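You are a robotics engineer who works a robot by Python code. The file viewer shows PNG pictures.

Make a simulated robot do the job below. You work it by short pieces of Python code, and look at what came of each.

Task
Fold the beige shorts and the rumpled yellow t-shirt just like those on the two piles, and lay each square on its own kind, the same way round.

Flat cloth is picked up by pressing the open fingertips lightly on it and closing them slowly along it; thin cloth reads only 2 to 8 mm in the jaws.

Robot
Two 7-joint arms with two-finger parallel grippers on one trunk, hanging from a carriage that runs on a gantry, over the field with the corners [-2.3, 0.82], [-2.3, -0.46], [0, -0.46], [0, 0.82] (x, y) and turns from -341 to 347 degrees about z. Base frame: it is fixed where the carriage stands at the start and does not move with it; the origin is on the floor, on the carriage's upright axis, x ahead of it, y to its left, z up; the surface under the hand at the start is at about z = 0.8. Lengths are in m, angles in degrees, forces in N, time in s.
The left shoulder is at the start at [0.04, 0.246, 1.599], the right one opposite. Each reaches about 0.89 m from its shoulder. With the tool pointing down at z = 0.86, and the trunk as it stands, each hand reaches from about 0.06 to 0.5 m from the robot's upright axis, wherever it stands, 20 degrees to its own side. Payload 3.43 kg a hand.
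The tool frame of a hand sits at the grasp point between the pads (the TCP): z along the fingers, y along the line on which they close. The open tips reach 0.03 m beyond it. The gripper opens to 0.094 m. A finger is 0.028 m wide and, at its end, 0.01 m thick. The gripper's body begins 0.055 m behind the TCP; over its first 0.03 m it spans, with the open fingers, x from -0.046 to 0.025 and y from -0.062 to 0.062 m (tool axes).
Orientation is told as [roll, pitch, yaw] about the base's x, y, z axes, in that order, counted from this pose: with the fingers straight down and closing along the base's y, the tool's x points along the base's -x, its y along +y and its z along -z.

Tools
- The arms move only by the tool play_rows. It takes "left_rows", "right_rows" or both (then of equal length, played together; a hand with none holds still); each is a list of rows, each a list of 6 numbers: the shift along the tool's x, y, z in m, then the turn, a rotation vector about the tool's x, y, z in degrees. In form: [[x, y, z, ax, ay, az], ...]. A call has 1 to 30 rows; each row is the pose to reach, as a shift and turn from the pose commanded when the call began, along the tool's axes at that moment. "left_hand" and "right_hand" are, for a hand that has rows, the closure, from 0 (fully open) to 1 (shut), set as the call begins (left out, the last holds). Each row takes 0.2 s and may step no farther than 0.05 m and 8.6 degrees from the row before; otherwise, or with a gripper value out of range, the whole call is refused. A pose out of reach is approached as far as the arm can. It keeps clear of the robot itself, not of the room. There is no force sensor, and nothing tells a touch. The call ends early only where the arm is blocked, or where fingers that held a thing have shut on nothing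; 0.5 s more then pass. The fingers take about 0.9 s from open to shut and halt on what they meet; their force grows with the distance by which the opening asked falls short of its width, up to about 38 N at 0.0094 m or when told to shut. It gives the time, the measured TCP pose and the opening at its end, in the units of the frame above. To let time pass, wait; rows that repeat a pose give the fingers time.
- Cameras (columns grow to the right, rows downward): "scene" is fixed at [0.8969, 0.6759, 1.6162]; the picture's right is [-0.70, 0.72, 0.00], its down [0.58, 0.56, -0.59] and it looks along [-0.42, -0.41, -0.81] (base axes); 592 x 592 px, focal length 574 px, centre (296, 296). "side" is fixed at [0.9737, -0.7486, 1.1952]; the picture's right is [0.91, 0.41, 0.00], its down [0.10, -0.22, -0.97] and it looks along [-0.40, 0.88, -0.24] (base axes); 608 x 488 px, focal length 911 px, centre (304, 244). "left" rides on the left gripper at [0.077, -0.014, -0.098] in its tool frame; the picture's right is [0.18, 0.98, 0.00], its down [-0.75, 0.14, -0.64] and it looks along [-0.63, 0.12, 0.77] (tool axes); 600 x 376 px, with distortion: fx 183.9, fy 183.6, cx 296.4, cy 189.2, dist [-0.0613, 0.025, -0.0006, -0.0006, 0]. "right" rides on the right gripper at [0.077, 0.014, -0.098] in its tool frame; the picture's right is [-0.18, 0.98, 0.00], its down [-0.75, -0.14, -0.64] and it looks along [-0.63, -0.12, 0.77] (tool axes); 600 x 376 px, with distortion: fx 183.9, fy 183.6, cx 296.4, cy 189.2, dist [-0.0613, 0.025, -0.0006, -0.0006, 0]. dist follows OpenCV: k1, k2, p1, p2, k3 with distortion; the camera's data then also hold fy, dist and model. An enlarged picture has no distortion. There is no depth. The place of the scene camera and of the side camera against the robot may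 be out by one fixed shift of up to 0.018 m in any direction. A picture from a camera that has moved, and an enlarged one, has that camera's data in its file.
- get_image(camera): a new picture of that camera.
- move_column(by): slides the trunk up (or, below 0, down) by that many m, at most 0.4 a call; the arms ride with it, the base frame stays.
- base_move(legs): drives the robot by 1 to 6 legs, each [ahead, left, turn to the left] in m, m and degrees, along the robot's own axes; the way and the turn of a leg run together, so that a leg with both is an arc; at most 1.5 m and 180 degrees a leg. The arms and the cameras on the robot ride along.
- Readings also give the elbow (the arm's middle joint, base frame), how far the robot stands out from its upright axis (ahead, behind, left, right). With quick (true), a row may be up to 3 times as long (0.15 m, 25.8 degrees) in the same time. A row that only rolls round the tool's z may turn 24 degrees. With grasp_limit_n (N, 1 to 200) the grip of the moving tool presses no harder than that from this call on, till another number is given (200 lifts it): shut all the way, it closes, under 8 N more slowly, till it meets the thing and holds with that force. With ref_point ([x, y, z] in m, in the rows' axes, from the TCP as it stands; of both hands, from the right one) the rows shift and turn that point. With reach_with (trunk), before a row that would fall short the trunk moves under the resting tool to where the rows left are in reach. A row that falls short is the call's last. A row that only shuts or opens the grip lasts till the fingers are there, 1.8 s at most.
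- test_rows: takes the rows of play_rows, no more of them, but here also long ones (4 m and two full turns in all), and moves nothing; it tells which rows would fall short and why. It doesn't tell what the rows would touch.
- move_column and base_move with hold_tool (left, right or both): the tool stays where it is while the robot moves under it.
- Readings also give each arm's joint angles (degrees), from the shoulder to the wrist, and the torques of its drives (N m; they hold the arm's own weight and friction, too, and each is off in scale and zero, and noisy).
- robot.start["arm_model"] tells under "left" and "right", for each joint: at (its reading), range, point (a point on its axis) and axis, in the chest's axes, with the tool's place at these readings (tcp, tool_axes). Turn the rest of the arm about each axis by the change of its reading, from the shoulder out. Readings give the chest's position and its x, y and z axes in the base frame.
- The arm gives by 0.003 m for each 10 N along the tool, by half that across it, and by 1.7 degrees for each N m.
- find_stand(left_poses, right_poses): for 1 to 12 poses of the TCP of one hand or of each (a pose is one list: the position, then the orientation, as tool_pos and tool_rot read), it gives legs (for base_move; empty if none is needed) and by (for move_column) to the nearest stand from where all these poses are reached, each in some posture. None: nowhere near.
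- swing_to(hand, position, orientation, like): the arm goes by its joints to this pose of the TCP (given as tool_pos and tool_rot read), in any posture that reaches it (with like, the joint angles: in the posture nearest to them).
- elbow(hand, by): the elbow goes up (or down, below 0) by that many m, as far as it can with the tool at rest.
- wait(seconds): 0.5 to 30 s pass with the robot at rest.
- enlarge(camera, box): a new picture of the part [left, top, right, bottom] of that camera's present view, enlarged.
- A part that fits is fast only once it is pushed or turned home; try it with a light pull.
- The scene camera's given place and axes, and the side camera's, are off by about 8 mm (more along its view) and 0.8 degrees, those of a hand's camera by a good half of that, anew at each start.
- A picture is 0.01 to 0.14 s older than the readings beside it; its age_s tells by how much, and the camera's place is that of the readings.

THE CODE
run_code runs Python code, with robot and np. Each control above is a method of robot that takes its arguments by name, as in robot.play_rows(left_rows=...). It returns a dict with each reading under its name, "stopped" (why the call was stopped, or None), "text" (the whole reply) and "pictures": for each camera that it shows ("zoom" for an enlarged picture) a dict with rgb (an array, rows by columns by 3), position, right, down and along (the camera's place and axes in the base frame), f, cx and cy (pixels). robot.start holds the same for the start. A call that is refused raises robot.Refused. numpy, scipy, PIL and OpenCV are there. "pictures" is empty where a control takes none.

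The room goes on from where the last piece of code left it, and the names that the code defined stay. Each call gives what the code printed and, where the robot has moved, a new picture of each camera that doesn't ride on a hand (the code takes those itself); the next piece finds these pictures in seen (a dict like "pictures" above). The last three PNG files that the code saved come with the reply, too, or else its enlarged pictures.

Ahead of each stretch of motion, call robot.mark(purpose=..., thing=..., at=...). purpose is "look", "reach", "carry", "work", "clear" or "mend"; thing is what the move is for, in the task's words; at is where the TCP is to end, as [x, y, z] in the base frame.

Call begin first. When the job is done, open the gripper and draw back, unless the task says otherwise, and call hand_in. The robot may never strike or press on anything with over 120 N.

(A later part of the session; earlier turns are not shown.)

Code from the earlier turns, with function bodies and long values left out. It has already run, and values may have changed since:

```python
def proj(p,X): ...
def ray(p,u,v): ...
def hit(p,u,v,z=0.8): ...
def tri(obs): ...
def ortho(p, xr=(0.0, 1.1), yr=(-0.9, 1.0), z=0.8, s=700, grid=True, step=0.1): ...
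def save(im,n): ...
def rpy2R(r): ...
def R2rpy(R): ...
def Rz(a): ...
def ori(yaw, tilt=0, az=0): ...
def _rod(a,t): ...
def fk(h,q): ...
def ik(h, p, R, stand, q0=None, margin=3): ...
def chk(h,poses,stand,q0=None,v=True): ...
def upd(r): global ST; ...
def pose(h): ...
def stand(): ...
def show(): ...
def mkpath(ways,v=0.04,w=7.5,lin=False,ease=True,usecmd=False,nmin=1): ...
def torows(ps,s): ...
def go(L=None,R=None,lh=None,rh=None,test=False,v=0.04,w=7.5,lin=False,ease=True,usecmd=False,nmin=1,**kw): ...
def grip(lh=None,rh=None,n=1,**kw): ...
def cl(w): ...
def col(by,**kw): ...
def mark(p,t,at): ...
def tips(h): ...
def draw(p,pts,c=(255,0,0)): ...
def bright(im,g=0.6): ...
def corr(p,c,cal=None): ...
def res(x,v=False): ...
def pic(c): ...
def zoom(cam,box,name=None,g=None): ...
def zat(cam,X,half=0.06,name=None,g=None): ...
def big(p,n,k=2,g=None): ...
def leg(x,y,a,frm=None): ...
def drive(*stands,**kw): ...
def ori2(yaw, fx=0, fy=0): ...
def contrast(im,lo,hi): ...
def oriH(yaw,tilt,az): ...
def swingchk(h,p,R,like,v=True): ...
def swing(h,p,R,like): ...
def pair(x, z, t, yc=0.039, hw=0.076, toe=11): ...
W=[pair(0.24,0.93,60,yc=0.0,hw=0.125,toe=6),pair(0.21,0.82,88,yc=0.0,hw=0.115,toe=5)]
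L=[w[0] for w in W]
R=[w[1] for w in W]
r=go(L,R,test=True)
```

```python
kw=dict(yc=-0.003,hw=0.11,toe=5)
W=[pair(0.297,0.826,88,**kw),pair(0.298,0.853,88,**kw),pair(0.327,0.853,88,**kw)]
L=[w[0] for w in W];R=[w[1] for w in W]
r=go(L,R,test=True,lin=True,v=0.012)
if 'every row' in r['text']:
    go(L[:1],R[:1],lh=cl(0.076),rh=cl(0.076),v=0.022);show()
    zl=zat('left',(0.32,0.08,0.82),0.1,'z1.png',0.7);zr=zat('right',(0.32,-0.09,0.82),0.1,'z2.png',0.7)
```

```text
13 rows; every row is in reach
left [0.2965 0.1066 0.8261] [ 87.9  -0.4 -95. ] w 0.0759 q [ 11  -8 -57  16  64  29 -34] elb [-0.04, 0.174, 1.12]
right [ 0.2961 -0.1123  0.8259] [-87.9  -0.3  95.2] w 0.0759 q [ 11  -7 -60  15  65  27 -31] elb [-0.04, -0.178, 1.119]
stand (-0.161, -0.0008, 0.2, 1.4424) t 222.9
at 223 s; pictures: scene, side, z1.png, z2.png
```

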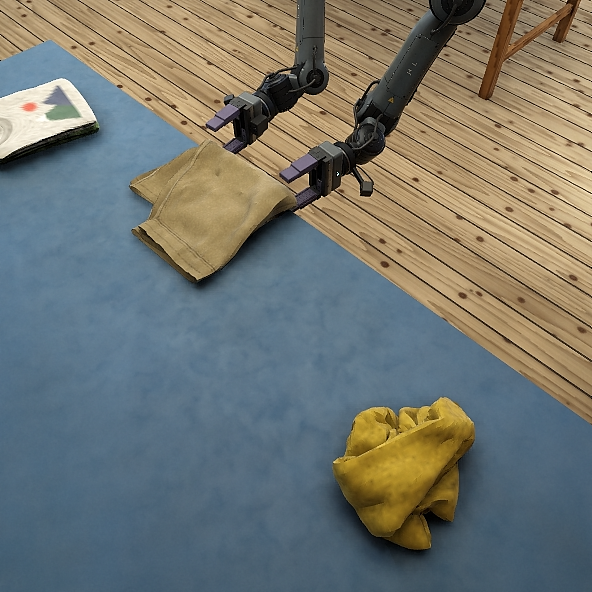

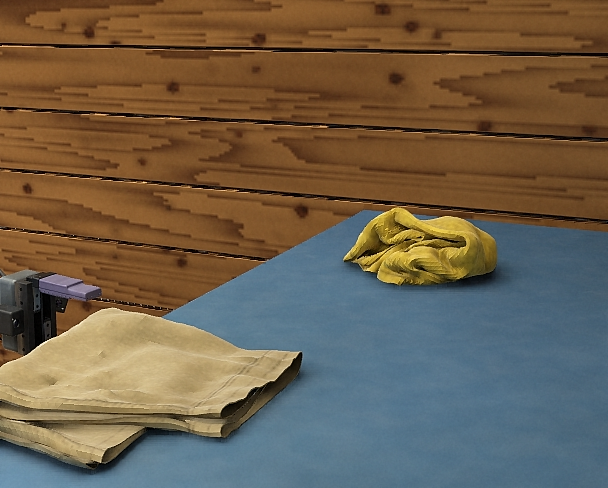

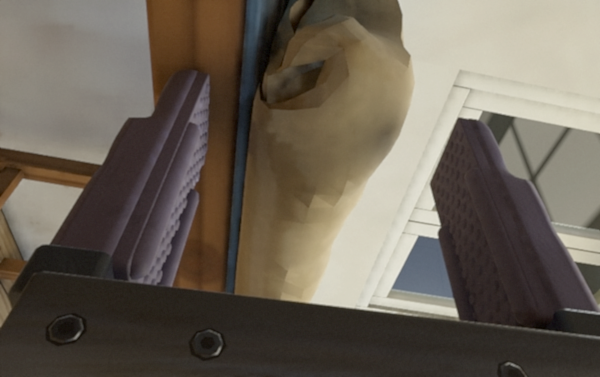

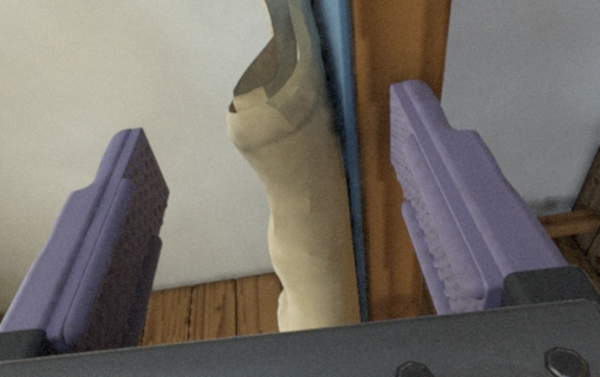

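```python
W=[pair(0.298,0.855,88,**kw),pair(0.328,0.855,88,**kw)]
L=[w[0] for w in W];R=[w[1] for w in W]
go(L,R,lin=True,v=0.012,ease=False);show()
zl=zat('left',(0.34,0.08,0.84),0.1,'z1.png',0.7);zr=zat('right',(0.34,-0.09,0.84),0.1,'z2.png',0.7)
save(ortho(pic('scene'),xr=(0.25,0.65),yr=(-0.22,0.22),z=0.82,s=2000,step=0.05),'o1.png')
```

```text
left [0.3274 0.1074 0.8544] [ 88.    0.  -94.9] w 0.0759 q [ 14   3 -77  33  66   7 -33] elb [-0.031, 0.233, 1.115]
right [ 0.3272 -0.1128  0.8551] [-88.1  -0.1  95. ] w 0.0759 q [ 15   4 -82  32  68   3 -29] elb [-0.026, -0.239, 1.116]
stand (-0.161, -0.0008, 0.2, 1.4425) t 224.4
at 225 s; pictures: scene, side, z1.png, z2.png, o1.png
```

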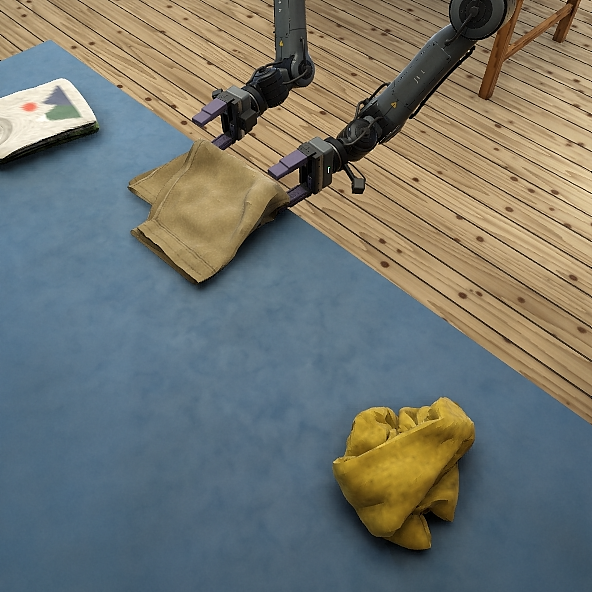

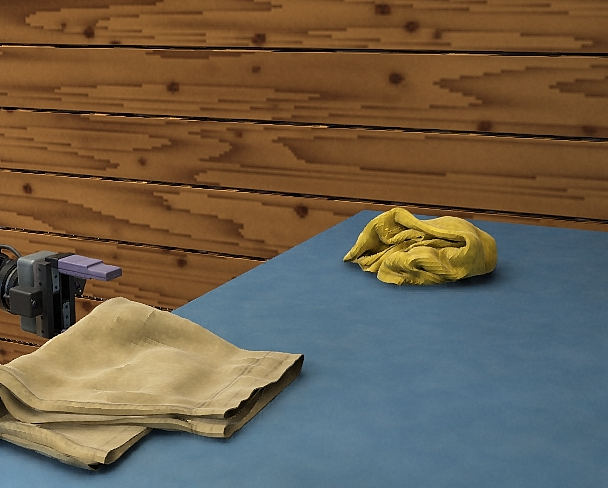

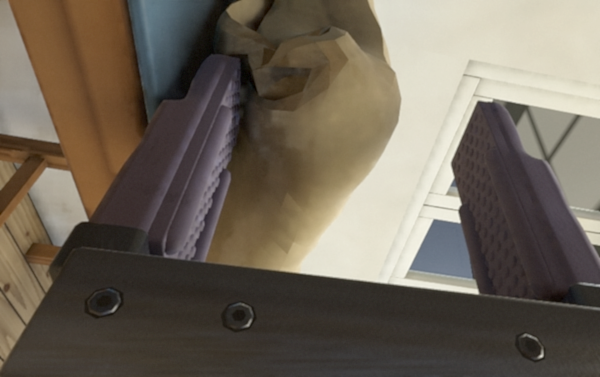

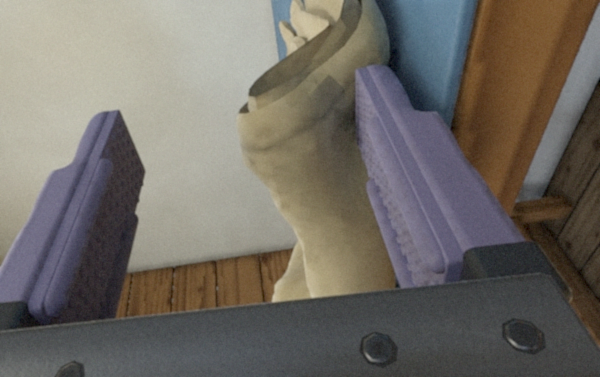

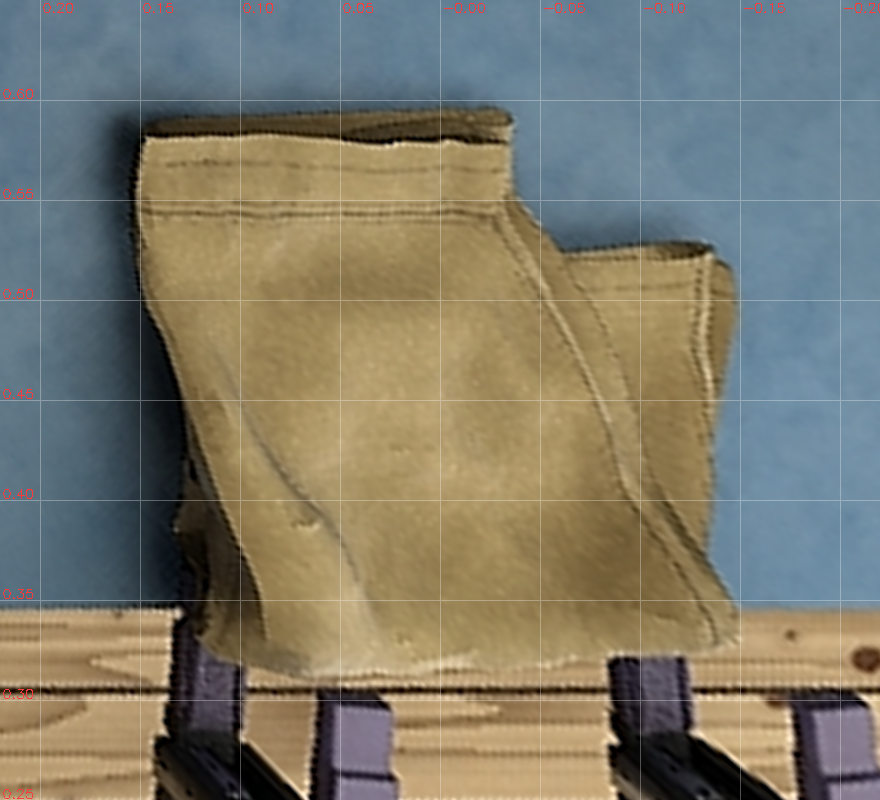

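```python
W=[pair(0.333,0.833,88,**kw)]
go([w[0] for w in W],[w[1] for w in W],lh=1,rh=1,nmin=6,ease=False);show()
zl=zat('left',(0.35,0.08,0.835),0.08,'z1.png',0.7);zr=zat('right',(0.35,-0.10,0.835),0.08,'z2.png',0.7)
zat('scene',(0.37,0.0,0.83),0.17,'z3.png',0.8)
```

```text
left [0.3331 0.1064 0.8333] [ 87.8  -0.4 -95.1] w 0.01 q [  7  -4 -38  35  41  36 -60] elb [-0.057, 0.206, 1.111]
right [ 0.334  -0.1134  0.8331] [-88.3  -0.3  95. ] w 0.0078 q [ 14  -8 -50  16  58  33 -39] elb [-0.019, -0.176, 1.125]
stand (-0.161, -0.0008, 0.2, 1.4425) t 228.4
at 228 s; pictures: scene, side, z1.png, z2.png, z3.png
```

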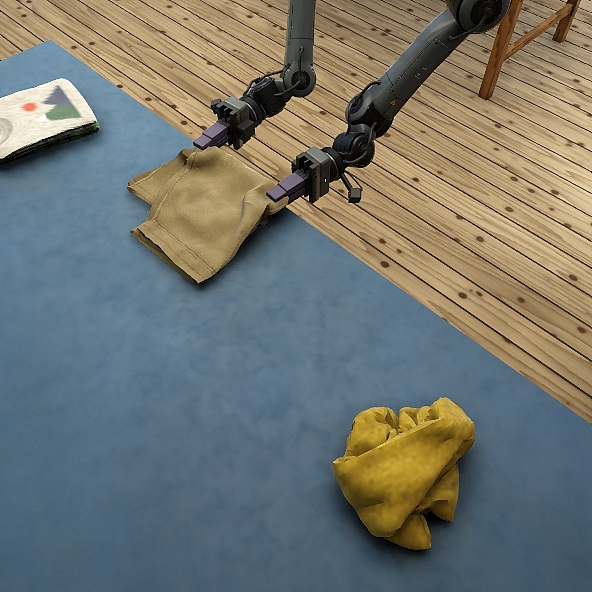

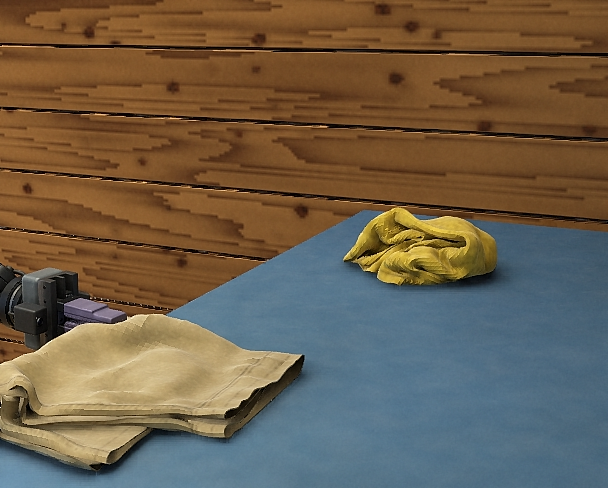

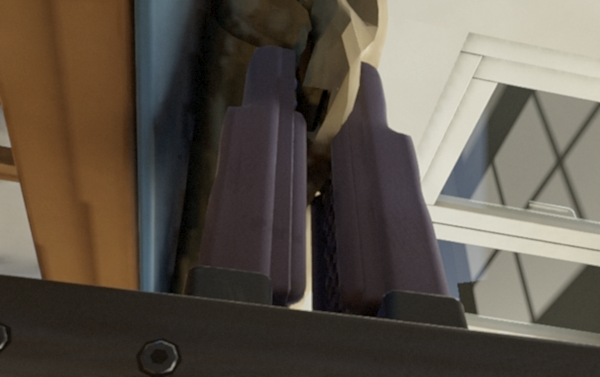

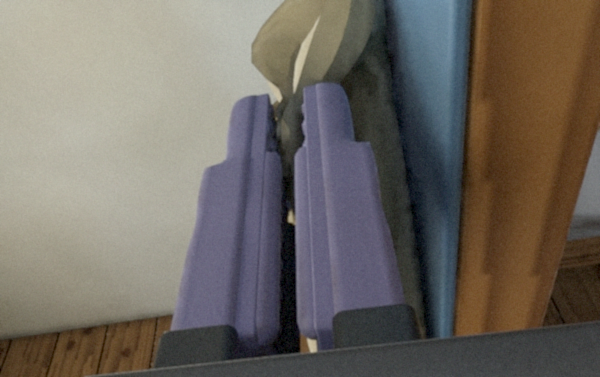

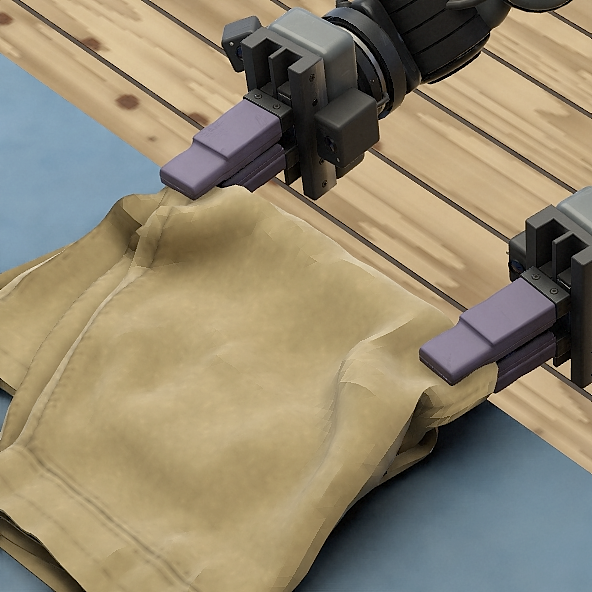

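```python
kw=dict(yc=-0.003,hw=0.112,toe=5)
W=[pair(0.335,0.90,85,**kw),pair(0.40,1.03,80,**kw),pair(0.48,1.14,80,**kw)]
L=[w[0] for w in W];R=[w[1] for w in W]
r=go(L,R,test=True)
if 'every row' in r['text']:
    mark('carry','beige shorts',(0.80,-0.39,0.86))
    go(L,R,v=0.025);show()
    zat('side',(0.5,0.0,1.0),0.25,'z1.png',0.7);zat('scene',(0.5,0.0,1.0),0.22,'z2.png',0.7)
```

```text
10 rows; every row is in reach
left [0.478  0.1091 1.1406] [ 80.4  -0.9 -94.9] w 0.01 q [ 16  15 -40  97  28 -29 -74] elb [-0.005, 0.317, 1.13]
right [ 0.4809 -0.1145  1.1392] [-79.7  -0.7  94.8] w 0.0078 q [ 36  31 -70  95  40 -40 -51] elb [0.069, -0.395, 1.202]
stand (-0.161, -0.0008, 0.2, 1.4421) t 232.9
at 233 s; pictures: scene, side, z1.png, z2.png
```

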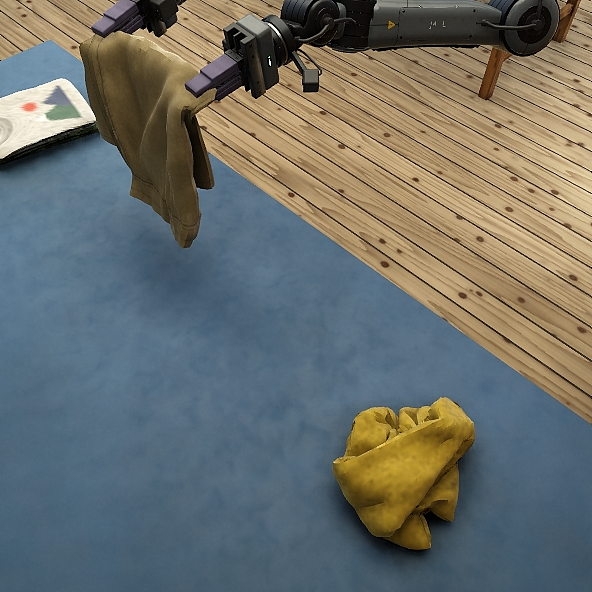

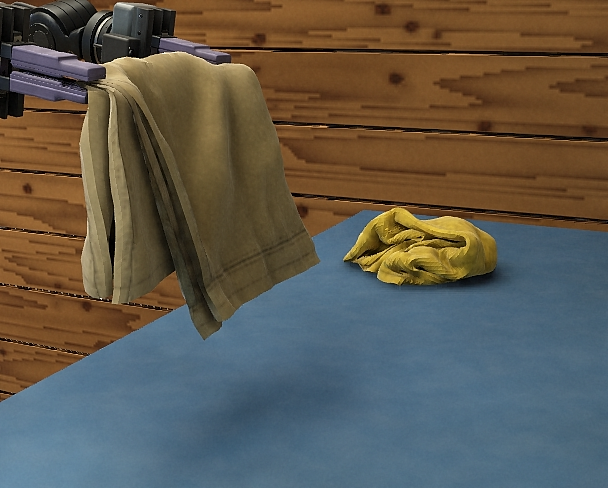

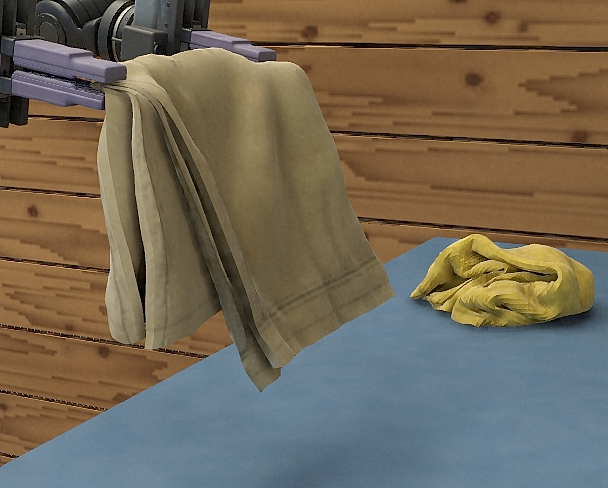

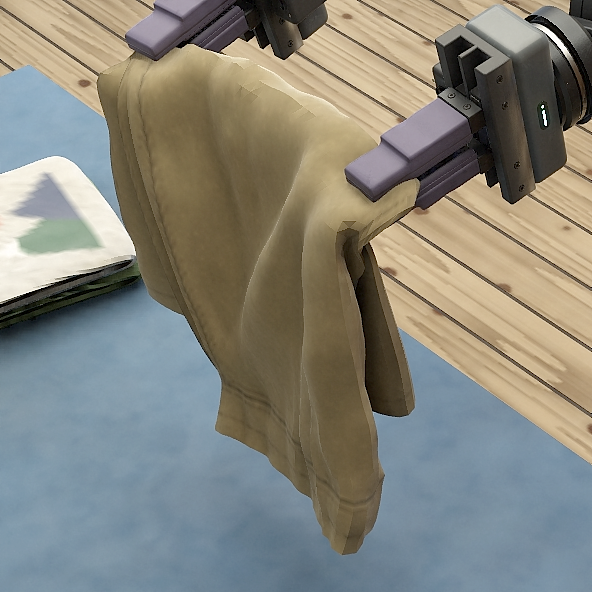

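```python
robot.wait(seconds=2)
ps,pc=pic('side'),pic('scene')
a=zat('side',(0.53,0.0,0.97),0.2,'z1.png',0.7);b=zat('scene',(0.53,0.0,0.97),0.17,'z2.png',0.7)
def pairA(c,z,t,az,hw=0.112,toe=5):
    (pl,Rl),(pr,Rr)=pair(0,0,t,yc=0,hw=hw,toe=toe);C=Rz(az);o=np.array([c[0],c[1],z])
    return (o+C@np.array(pl),C@Rl),(o+C@np.array(pr),C@Rr)
for hd in [-6,-9,-12]:
  for y0 in [-0.46,-0.42,-0.38]:
    st=(0,y0,hd,1.15)
    for s in np.arange(0.10,0.2,0.005):
        c=np.array([0.77,-0.49])+s*np.array([np.cos(np.radians(11)),-np.sin(np.radians(11))])
        l,r_=pairA(c,1.10,85,-11)
        e=max(ik('left',*l,st,[80,0,-10,30,0,0,-90],margin=7)[1],ik('right',*r_,st,[80,0,-10,30,0,0,-90],margin=7)[1])
        if e>0.002: break
    print(hd,y0,round(s-0.005,3))
```

```text
-6 -0.46 0.145
-6 -0.42 0.14
-6 -0.38 0.125
-9 -0.46 0.135
-9 -0.42 0.14
-9 -0.38 0.14
-12 -0.46 0.125
-12 -0.42 0.13
-12 -0.38 0.13
at 236 s; pictures: scene, side, z1.png, z2.png
```

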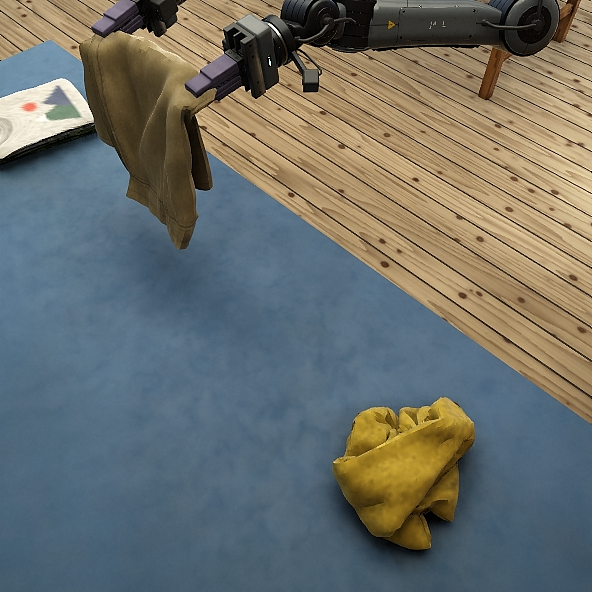

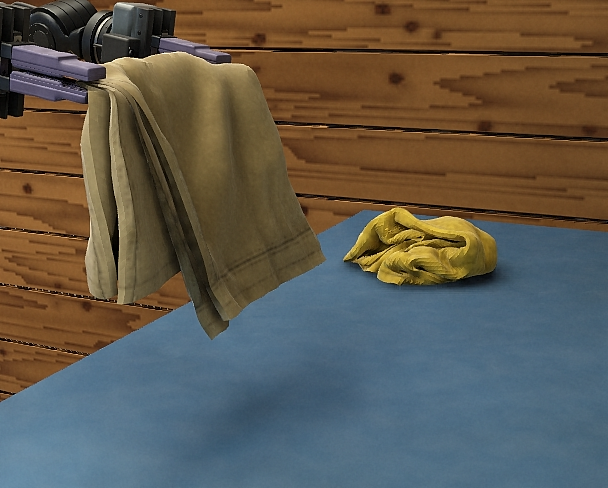

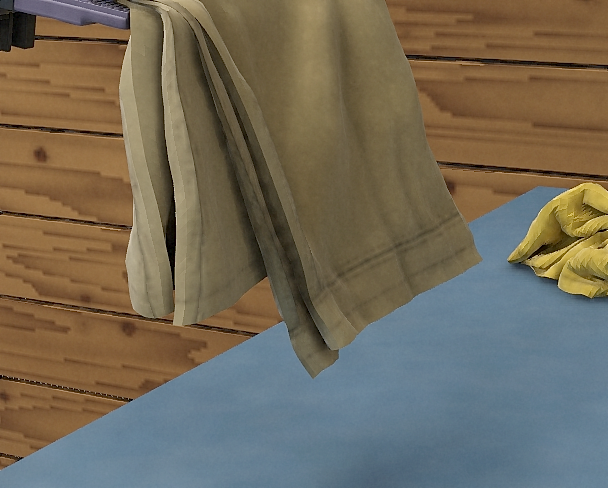

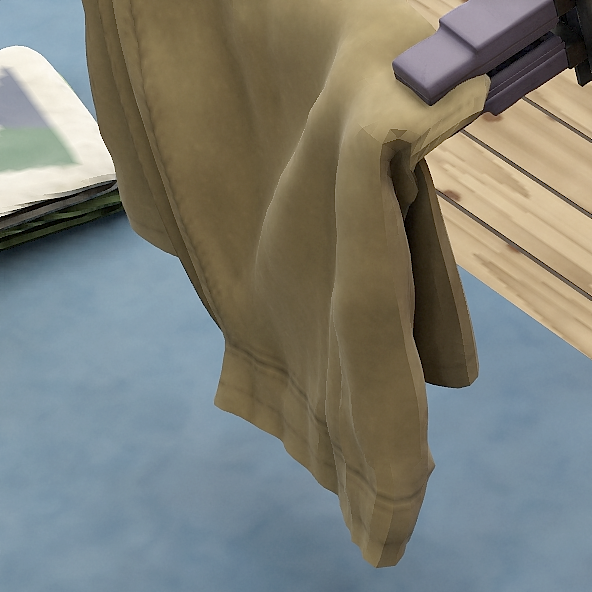

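```python
print('waist right (outer)',tri([(a,336,350),(b,215,404)]))
print('waist left',tri([(a,482,260),(b,385,567)]))
print('hem right (inner leg)',tri([(a,180,325),(b,133,232)]))
for u in [(470,385),(425,383)]:
    d=ray(b,*u);t=(0.12-b['position'][1])/d[1];print('hem left',b['position']+t*d)
for u in [(140,315),(313,377)]:
    d=ray(a,*u);t=((-0.13 if u[0]<200 else -0.05)-a['position'][1])/d[1];print('side',a['position']+t*d)
```

```text
waist right (outer) (array([ 0.5812, -0.0262,  0.9115]), [array([3.1, 2.2]), array([ 1.6, -3.9])])
waist left (array([0.6024, 0.1544, 0.9305]), [array([-1.1, -0.7]), array([-0.9,  1.7])])
hem right (inner leg) (array([ 0.5463, -0.1373,  0.9536]), [array([7.7, 6.7]), array([ 2.6, -9.5])])
hem left [0.5091 0.12   0.9719]
hem left [0.5361 0.12   0.9914]
side [ 0.5085 -0.13    0.9566]
side [ 0.5756 -0.05    0.902 ]
at 236 s; pictures: none, as the robot has not moved
```

```python
drive((-0.001,-0.44,-8));
AZ=-13;C0=np.array([0.771,-0.488]);U=np.array([np.cos(np.radians(AZ)),np.sin(np.radians(AZ))])
def at_s(s,z,t,lat=0): return pairA(C0+s*U+lat*np.array([-U[1],U[0]]),z,t,AZ)
W=[at_s(0.03,1.13,80)]
L=[w[0] for w in W];R=[w[1] for w in W]
r=go(L,R,test=True)
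if 'every row' in r['text']:
    go(L,R,v=0.03);show()
    col(-0.31,hold_tool='both');show()
    big(pic('right'),'r.png',g=0.8);big(pic('left'),'l.png',g=0.8)
```

```text
stand (-0.0038, -0.4445, -8.7, 1.4421)
6 rows; every row is in reach
left [ 0.8254 -0.3864  1.1295] [  80.1   -1.  -107.9] w 0.0085 q [ 41  12 -32  54   3 -10 -60] elb [0.316, -0.189, 1.207]
right [ 0.7747 -0.6036  1.1301] [-80.1  -0.9  81.9] w 0.0078 q [ 51   1 -65  44  29 -26 -41] elb [0.27, -0.712, 1.239]
stand (-0.0037, -0.4448, -8.7, 1.4421) t 241.8
left [ 0.8251 -0.3862  1.1301] [  80.1   -0.9 -107.9] w 0.0085 q [ 58  14 -21  75 -18 -44 -52] elb [0.374, -0.177, 0.985]
right [ 0.7753 -0.6035  1.1306] [-80.1  -0.9  81.9] w 0.0078 q [ 67   7 -48  72   9 -57 -49] elb [0.311, -0.757, 1.019]
stand (-0.0037, -0.4448, -8.7, 1.1347) t 247.0
at 248 s; pictures: scene, side, r.png, l.png
```

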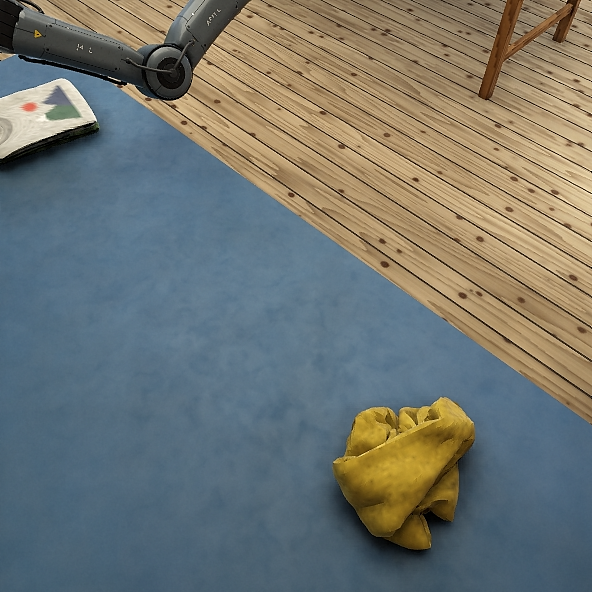

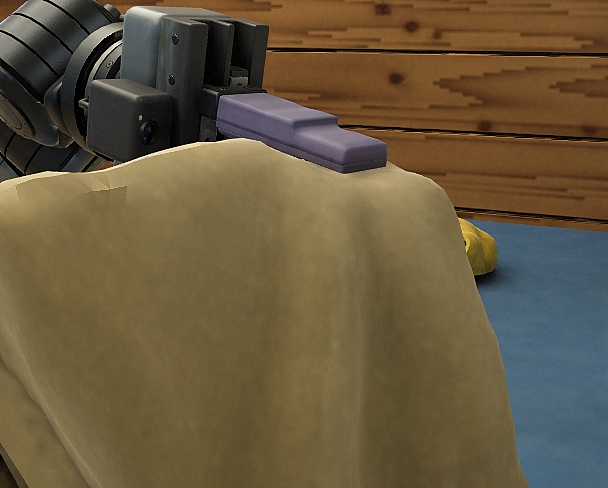

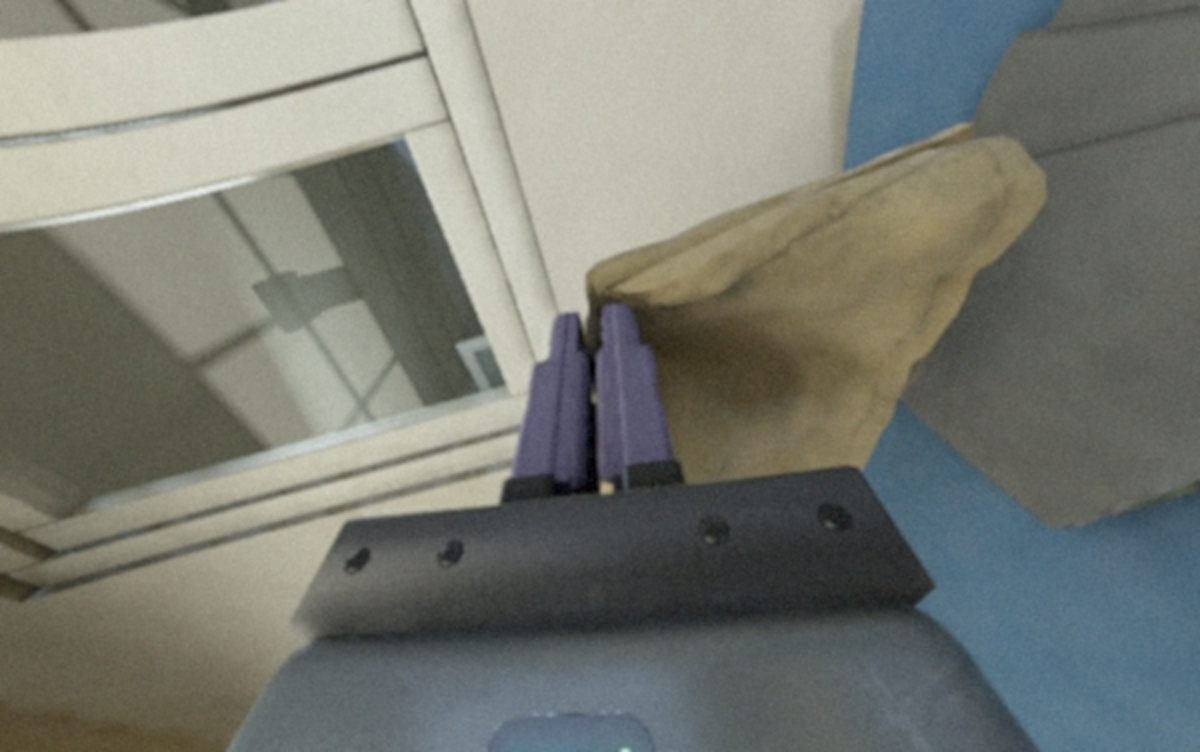

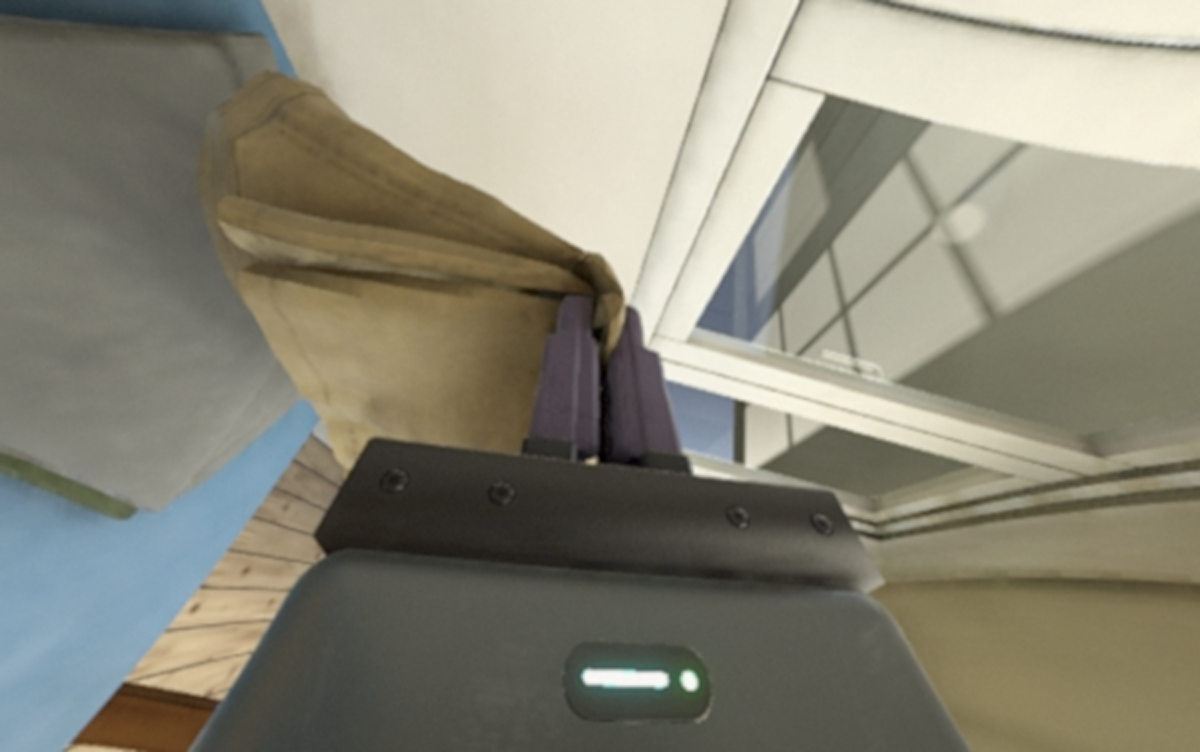

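```python
for smax in [0.135,0.13,0.125,0.12,0.11]:
    W=[at_s(smax,1.10,86),at_s(smax,1.035,84),at_s(smax-0.012,0.995,82)]
    L=[w[0] for w in W];R=[w[1] for w in W]
    r=go(L,R,test=True,v=0.02)
    if 'every row' in r['text']: break
print(smax)
go(L,R,v=0.02);show()
big(pic('right'),'r.png',g=0.8);big(pic('left'),'l.png',g=0.8)
```

```text
13 rows; every row is in reach
0.135
left [ 0.9167 -0.406   0.9945] [  82.1   -0.6 -107.9] w 0.0081 q [ 67   5 -29  31  -5 -11 -61] elb [0.392, -0.241, 1.026]
right [ 0.8657 -0.6253  0.9943] [-81.9  -0.6  81.9] w 0.0078 q [ 74  -6 -65  24  10 -24 -30] elb [0.329, -0.68, 1.053]
stand (-0.0037, -0.4448, -8.7, 1.1321) t 250.6
at 251 s; pictures: scene, side, r.png, l.png
```

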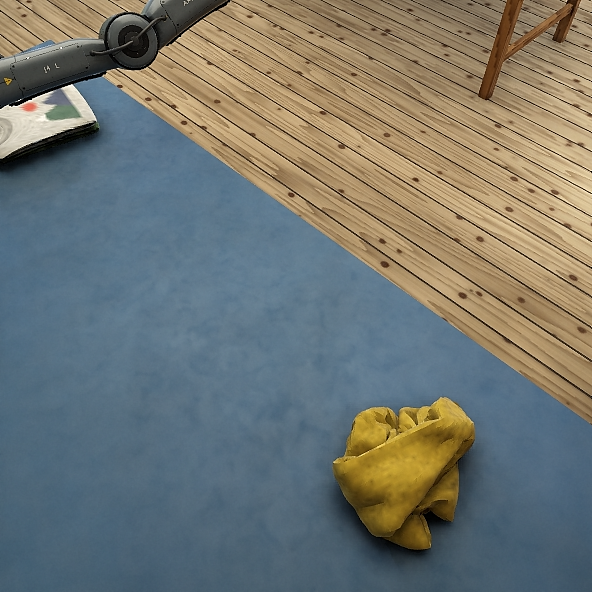

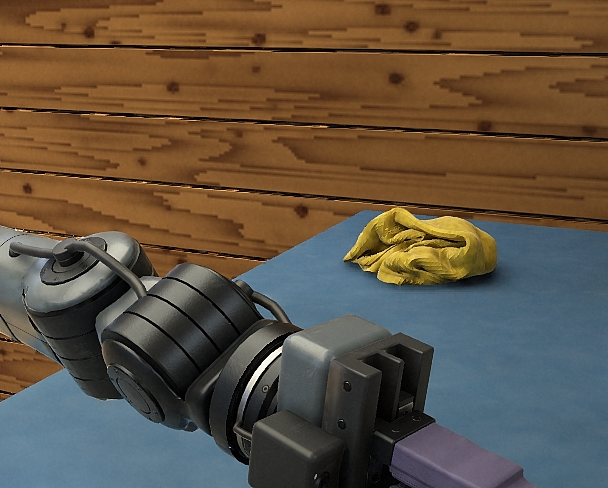

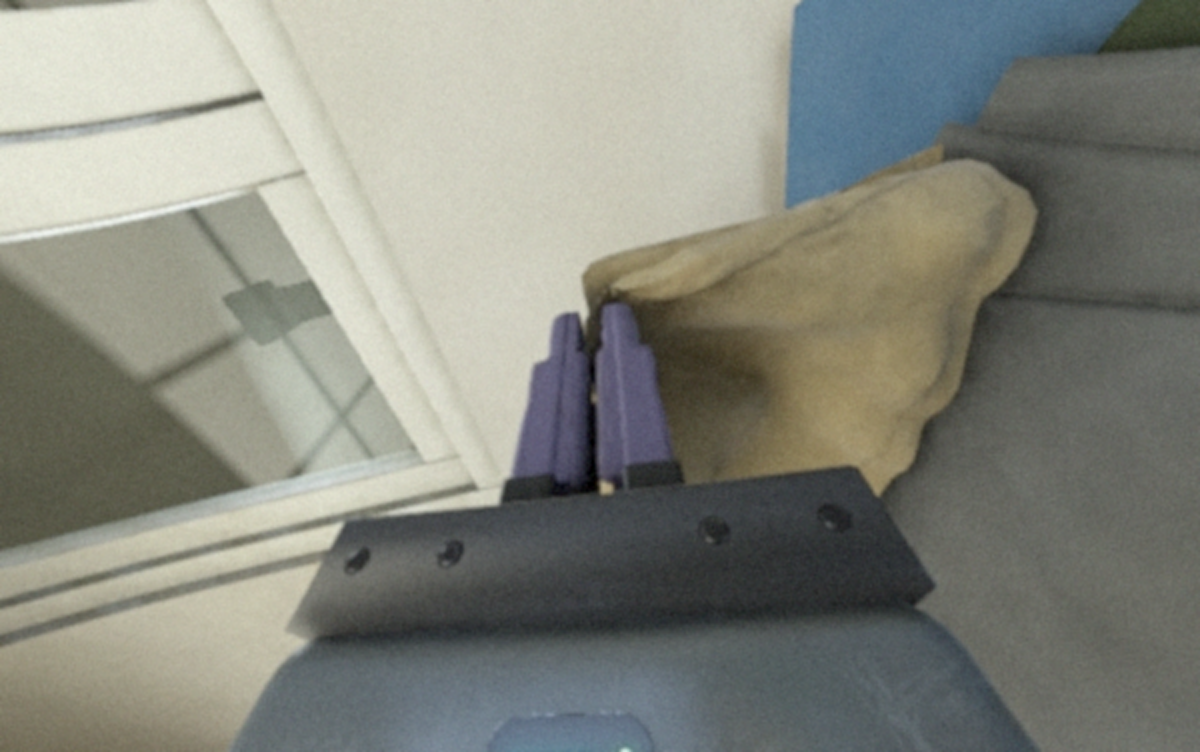

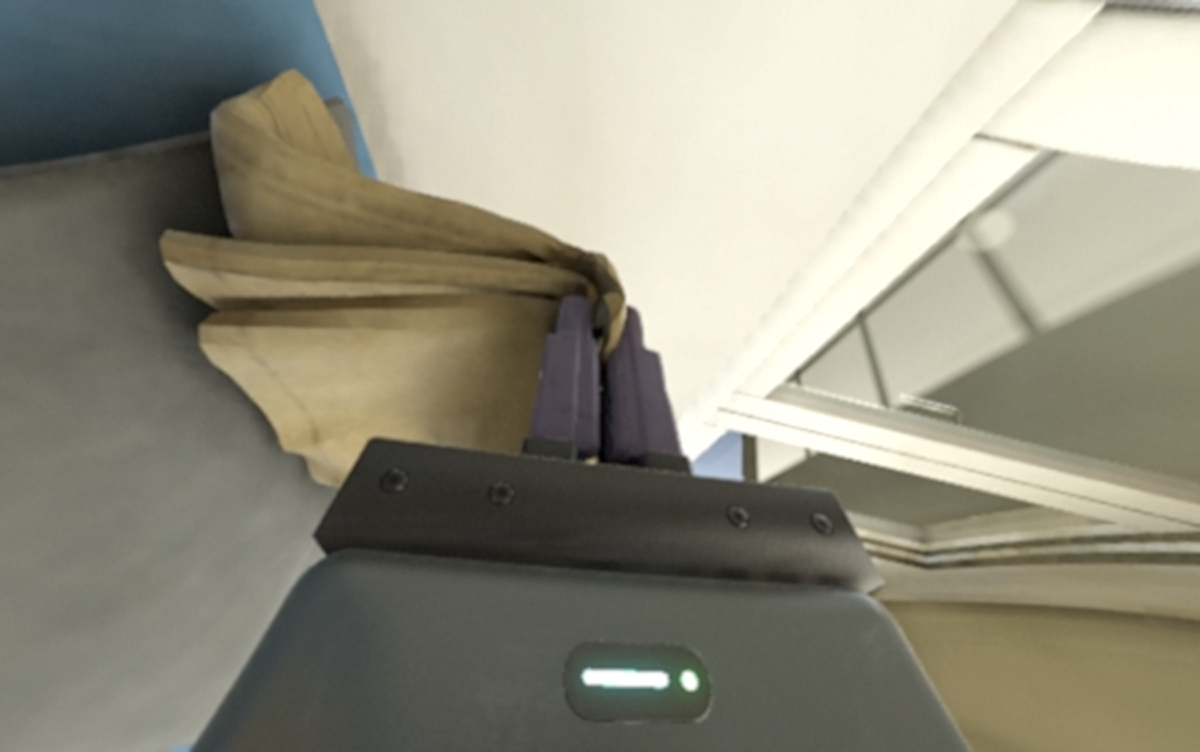

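```python
W=[at_s(0.085,0.972,80),at_s(0.04,0.925,72)]
L=[w[0] for w in W];R=[w[1] for w in W]
r=go(L,R,test=True,v=0.02)
if 'every row' in r['text']:
    go(L,R,v=0.02);show()
    big(pic('right'),'r.png',g=0.8);big(pic('left'),'l.png',g=0.8)
```

```text
7 rows; every row is in reach
left [ 0.8346 -0.3875  0.9257] [  72.    -1.7 -107.6] w 0.0081 q [ 47  13 -26  65 -10 -32 -57] elb [0.34, -0.18, 0.926]
right [ 0.7844 -0.6064  0.9249] [-72.2  -1.7  81.7] w 0.0074 q [ 60   9 -62  61  10 -46 -33] elb [0.291, -0.762, 0.975]
stand (-0.0037, -0.4448, -8.7, 1.1323) t 252.9
at 253 s; pictures: scene, side, r.png, l.png
```

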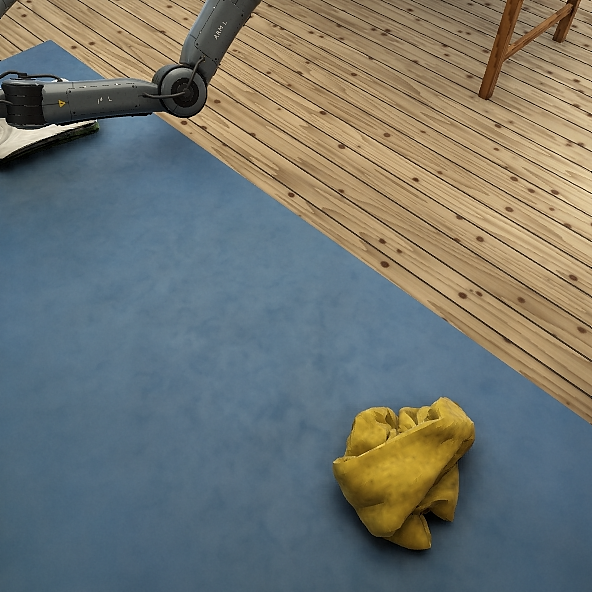

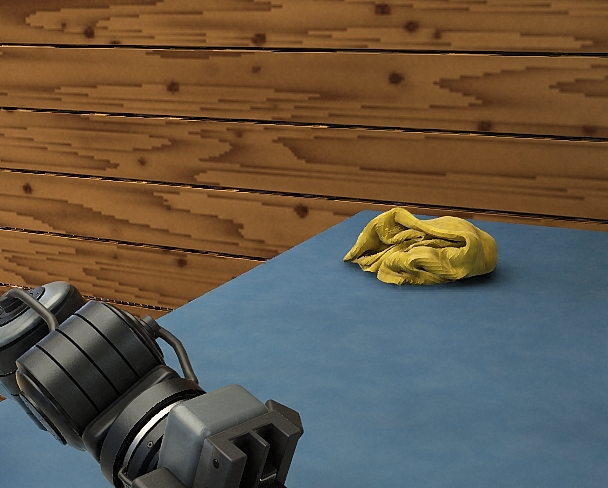

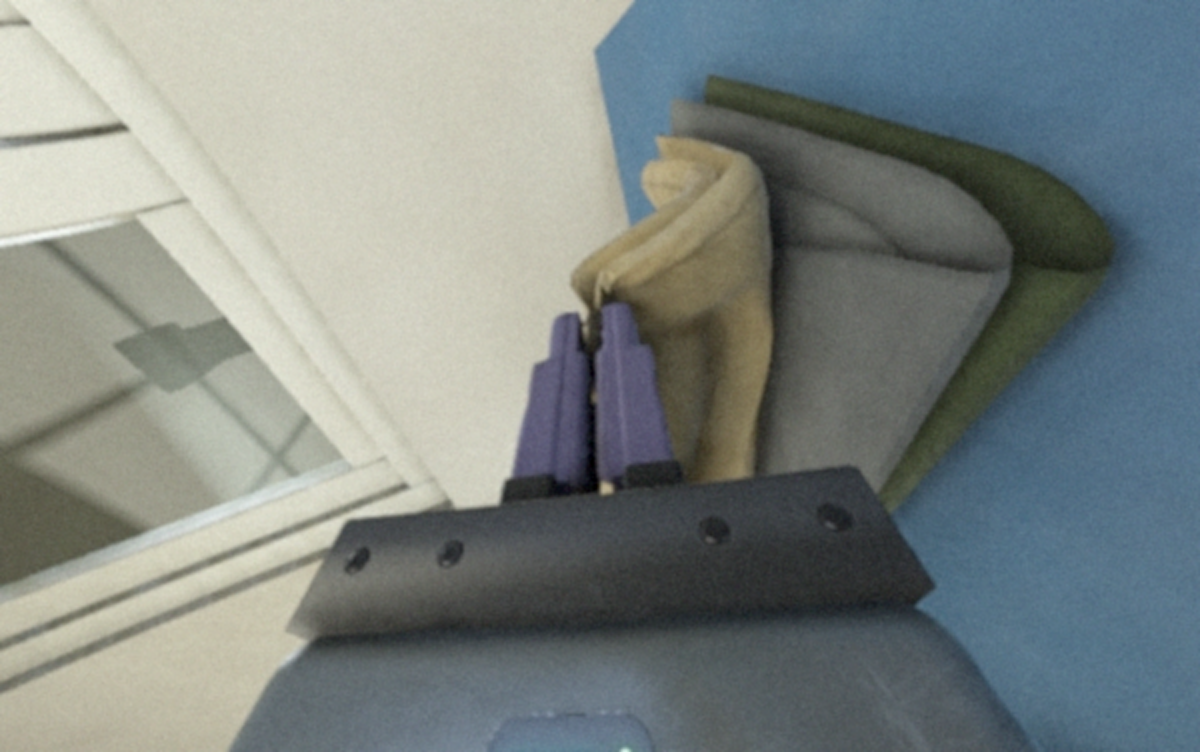

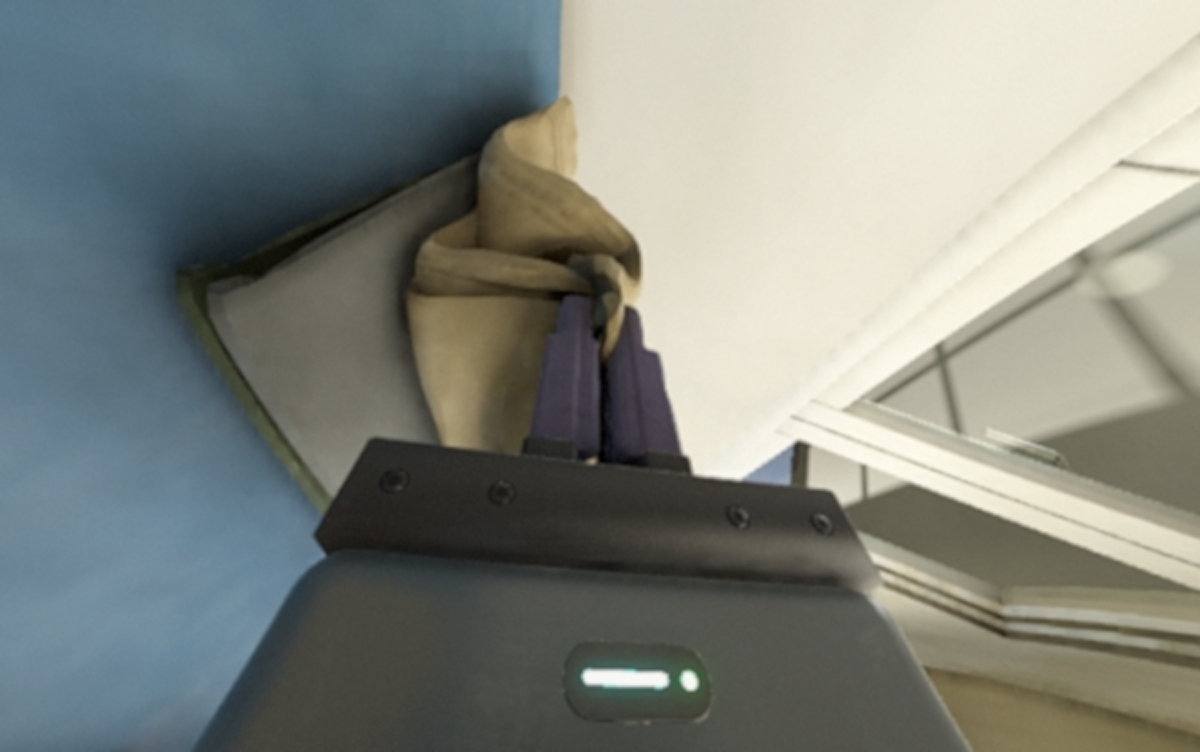

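```python
Pl=pic('left');Pr=pic('right')
pileS=[(0.797,-0.36,0.825),(1.052,-0.405,0.823),(1.018,-0.587,0.823),(0.933,-0.669,0.82),(0.745,-0.615,0.825)]
zl=zat('left',(0.97,-0.39,0.85),0.11);zr=zat('right',(0.93,-0.62,0.84),0.11)
save(bright(draw(zl,pileS),0.7),'z1.png');save(bright(draw(zr,pileS),0.7),'z2.png')
for z in [0.83,0.845,0.86]:
    print(z,'waist left',hit(Pl,284,49,z),'hem right',hit(Pr,329,69,z),'waist right',hit(Pr,322,88,z))
```

```text
0.83 waist left [ 1.0332 -0.3857  0.83  ] hem right [ 0.92   -0.6683  0.83  ] waist right [ 0.9519 -0.6479  0.83  ]
0.845 waist left [ 0.9963 -0.3718  0.845 ] hem right [ 0.8874 -0.6687  0.845 ] waist right [ 0.9149 -0.651   0.845 ]
0.86 waist left [ 0.9594 -0.3578  0.86  ] hem right [ 0.8548 -0.6691  0.86  ] waist right [ 0.878  -0.6542  0.86  ]
at 253 s; pictures: z1.png, z2.png
```

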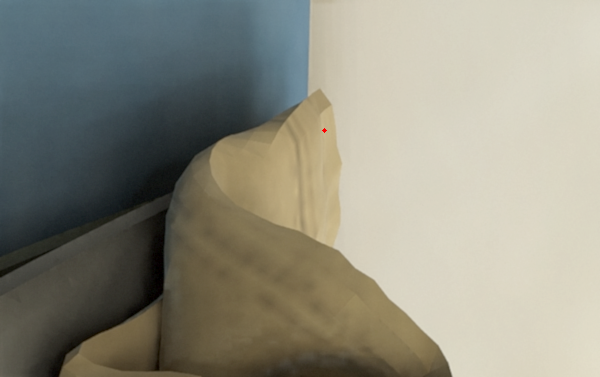

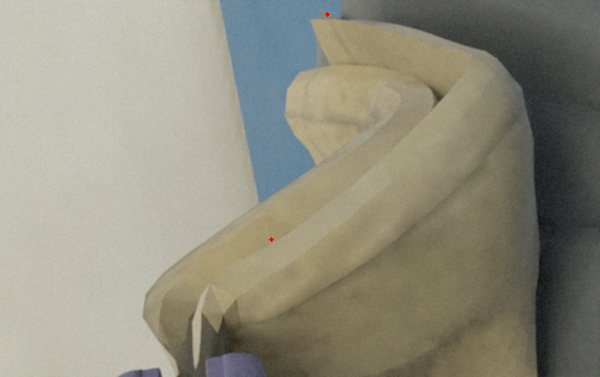

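```python
W=[at_s(0.01,0.895,65,lat=-0.003),at_s(-0.012,0.868,57,lat=-0.005)]
L=[w[0] for w in W];R=[w[1] for w in W]
r=go(L,R,test=True,v=0.02)
if 'every row' in r['text']:
    go(L,R,v=0.015);show()
    Pl=pic('left');Pr=pic('right')
    zl=zat('left',(0.9,-0.39,0.84),0.11);zr=zat('right',(0.85,-0.62,0.84),0.11)
    save(bright(draw(zl,pileS),0.7),'z1.png');save(bright(draw(zr,pileS),0.7),'z2.png')
    save(bright(np.vstack([Pl['rgb'],Pr['rgb']]),0.7),'l.png')
```

```text
5 rows; every row is in reach
left [ 0.783  -0.3813  0.8679] [  57.3   -2.6 -107.3] w 0.0081 q [ 41  14 -22  73 -22 -47 -50] elb [0.319, -0.17, 0.903]
right [ 0.7323 -0.599   0.8682] [-56.9  -2.7  81.3] w 0.0074 q [ 52  10 -51  70  -5 -58 -31] elb [0.266, -0.767, 0.937]
stand (-0.0037, -0.4448, -8.7, 1.1323) t 254.9
at 255 s; pictures: scene, side, z1.png, z2.png, l.png
```

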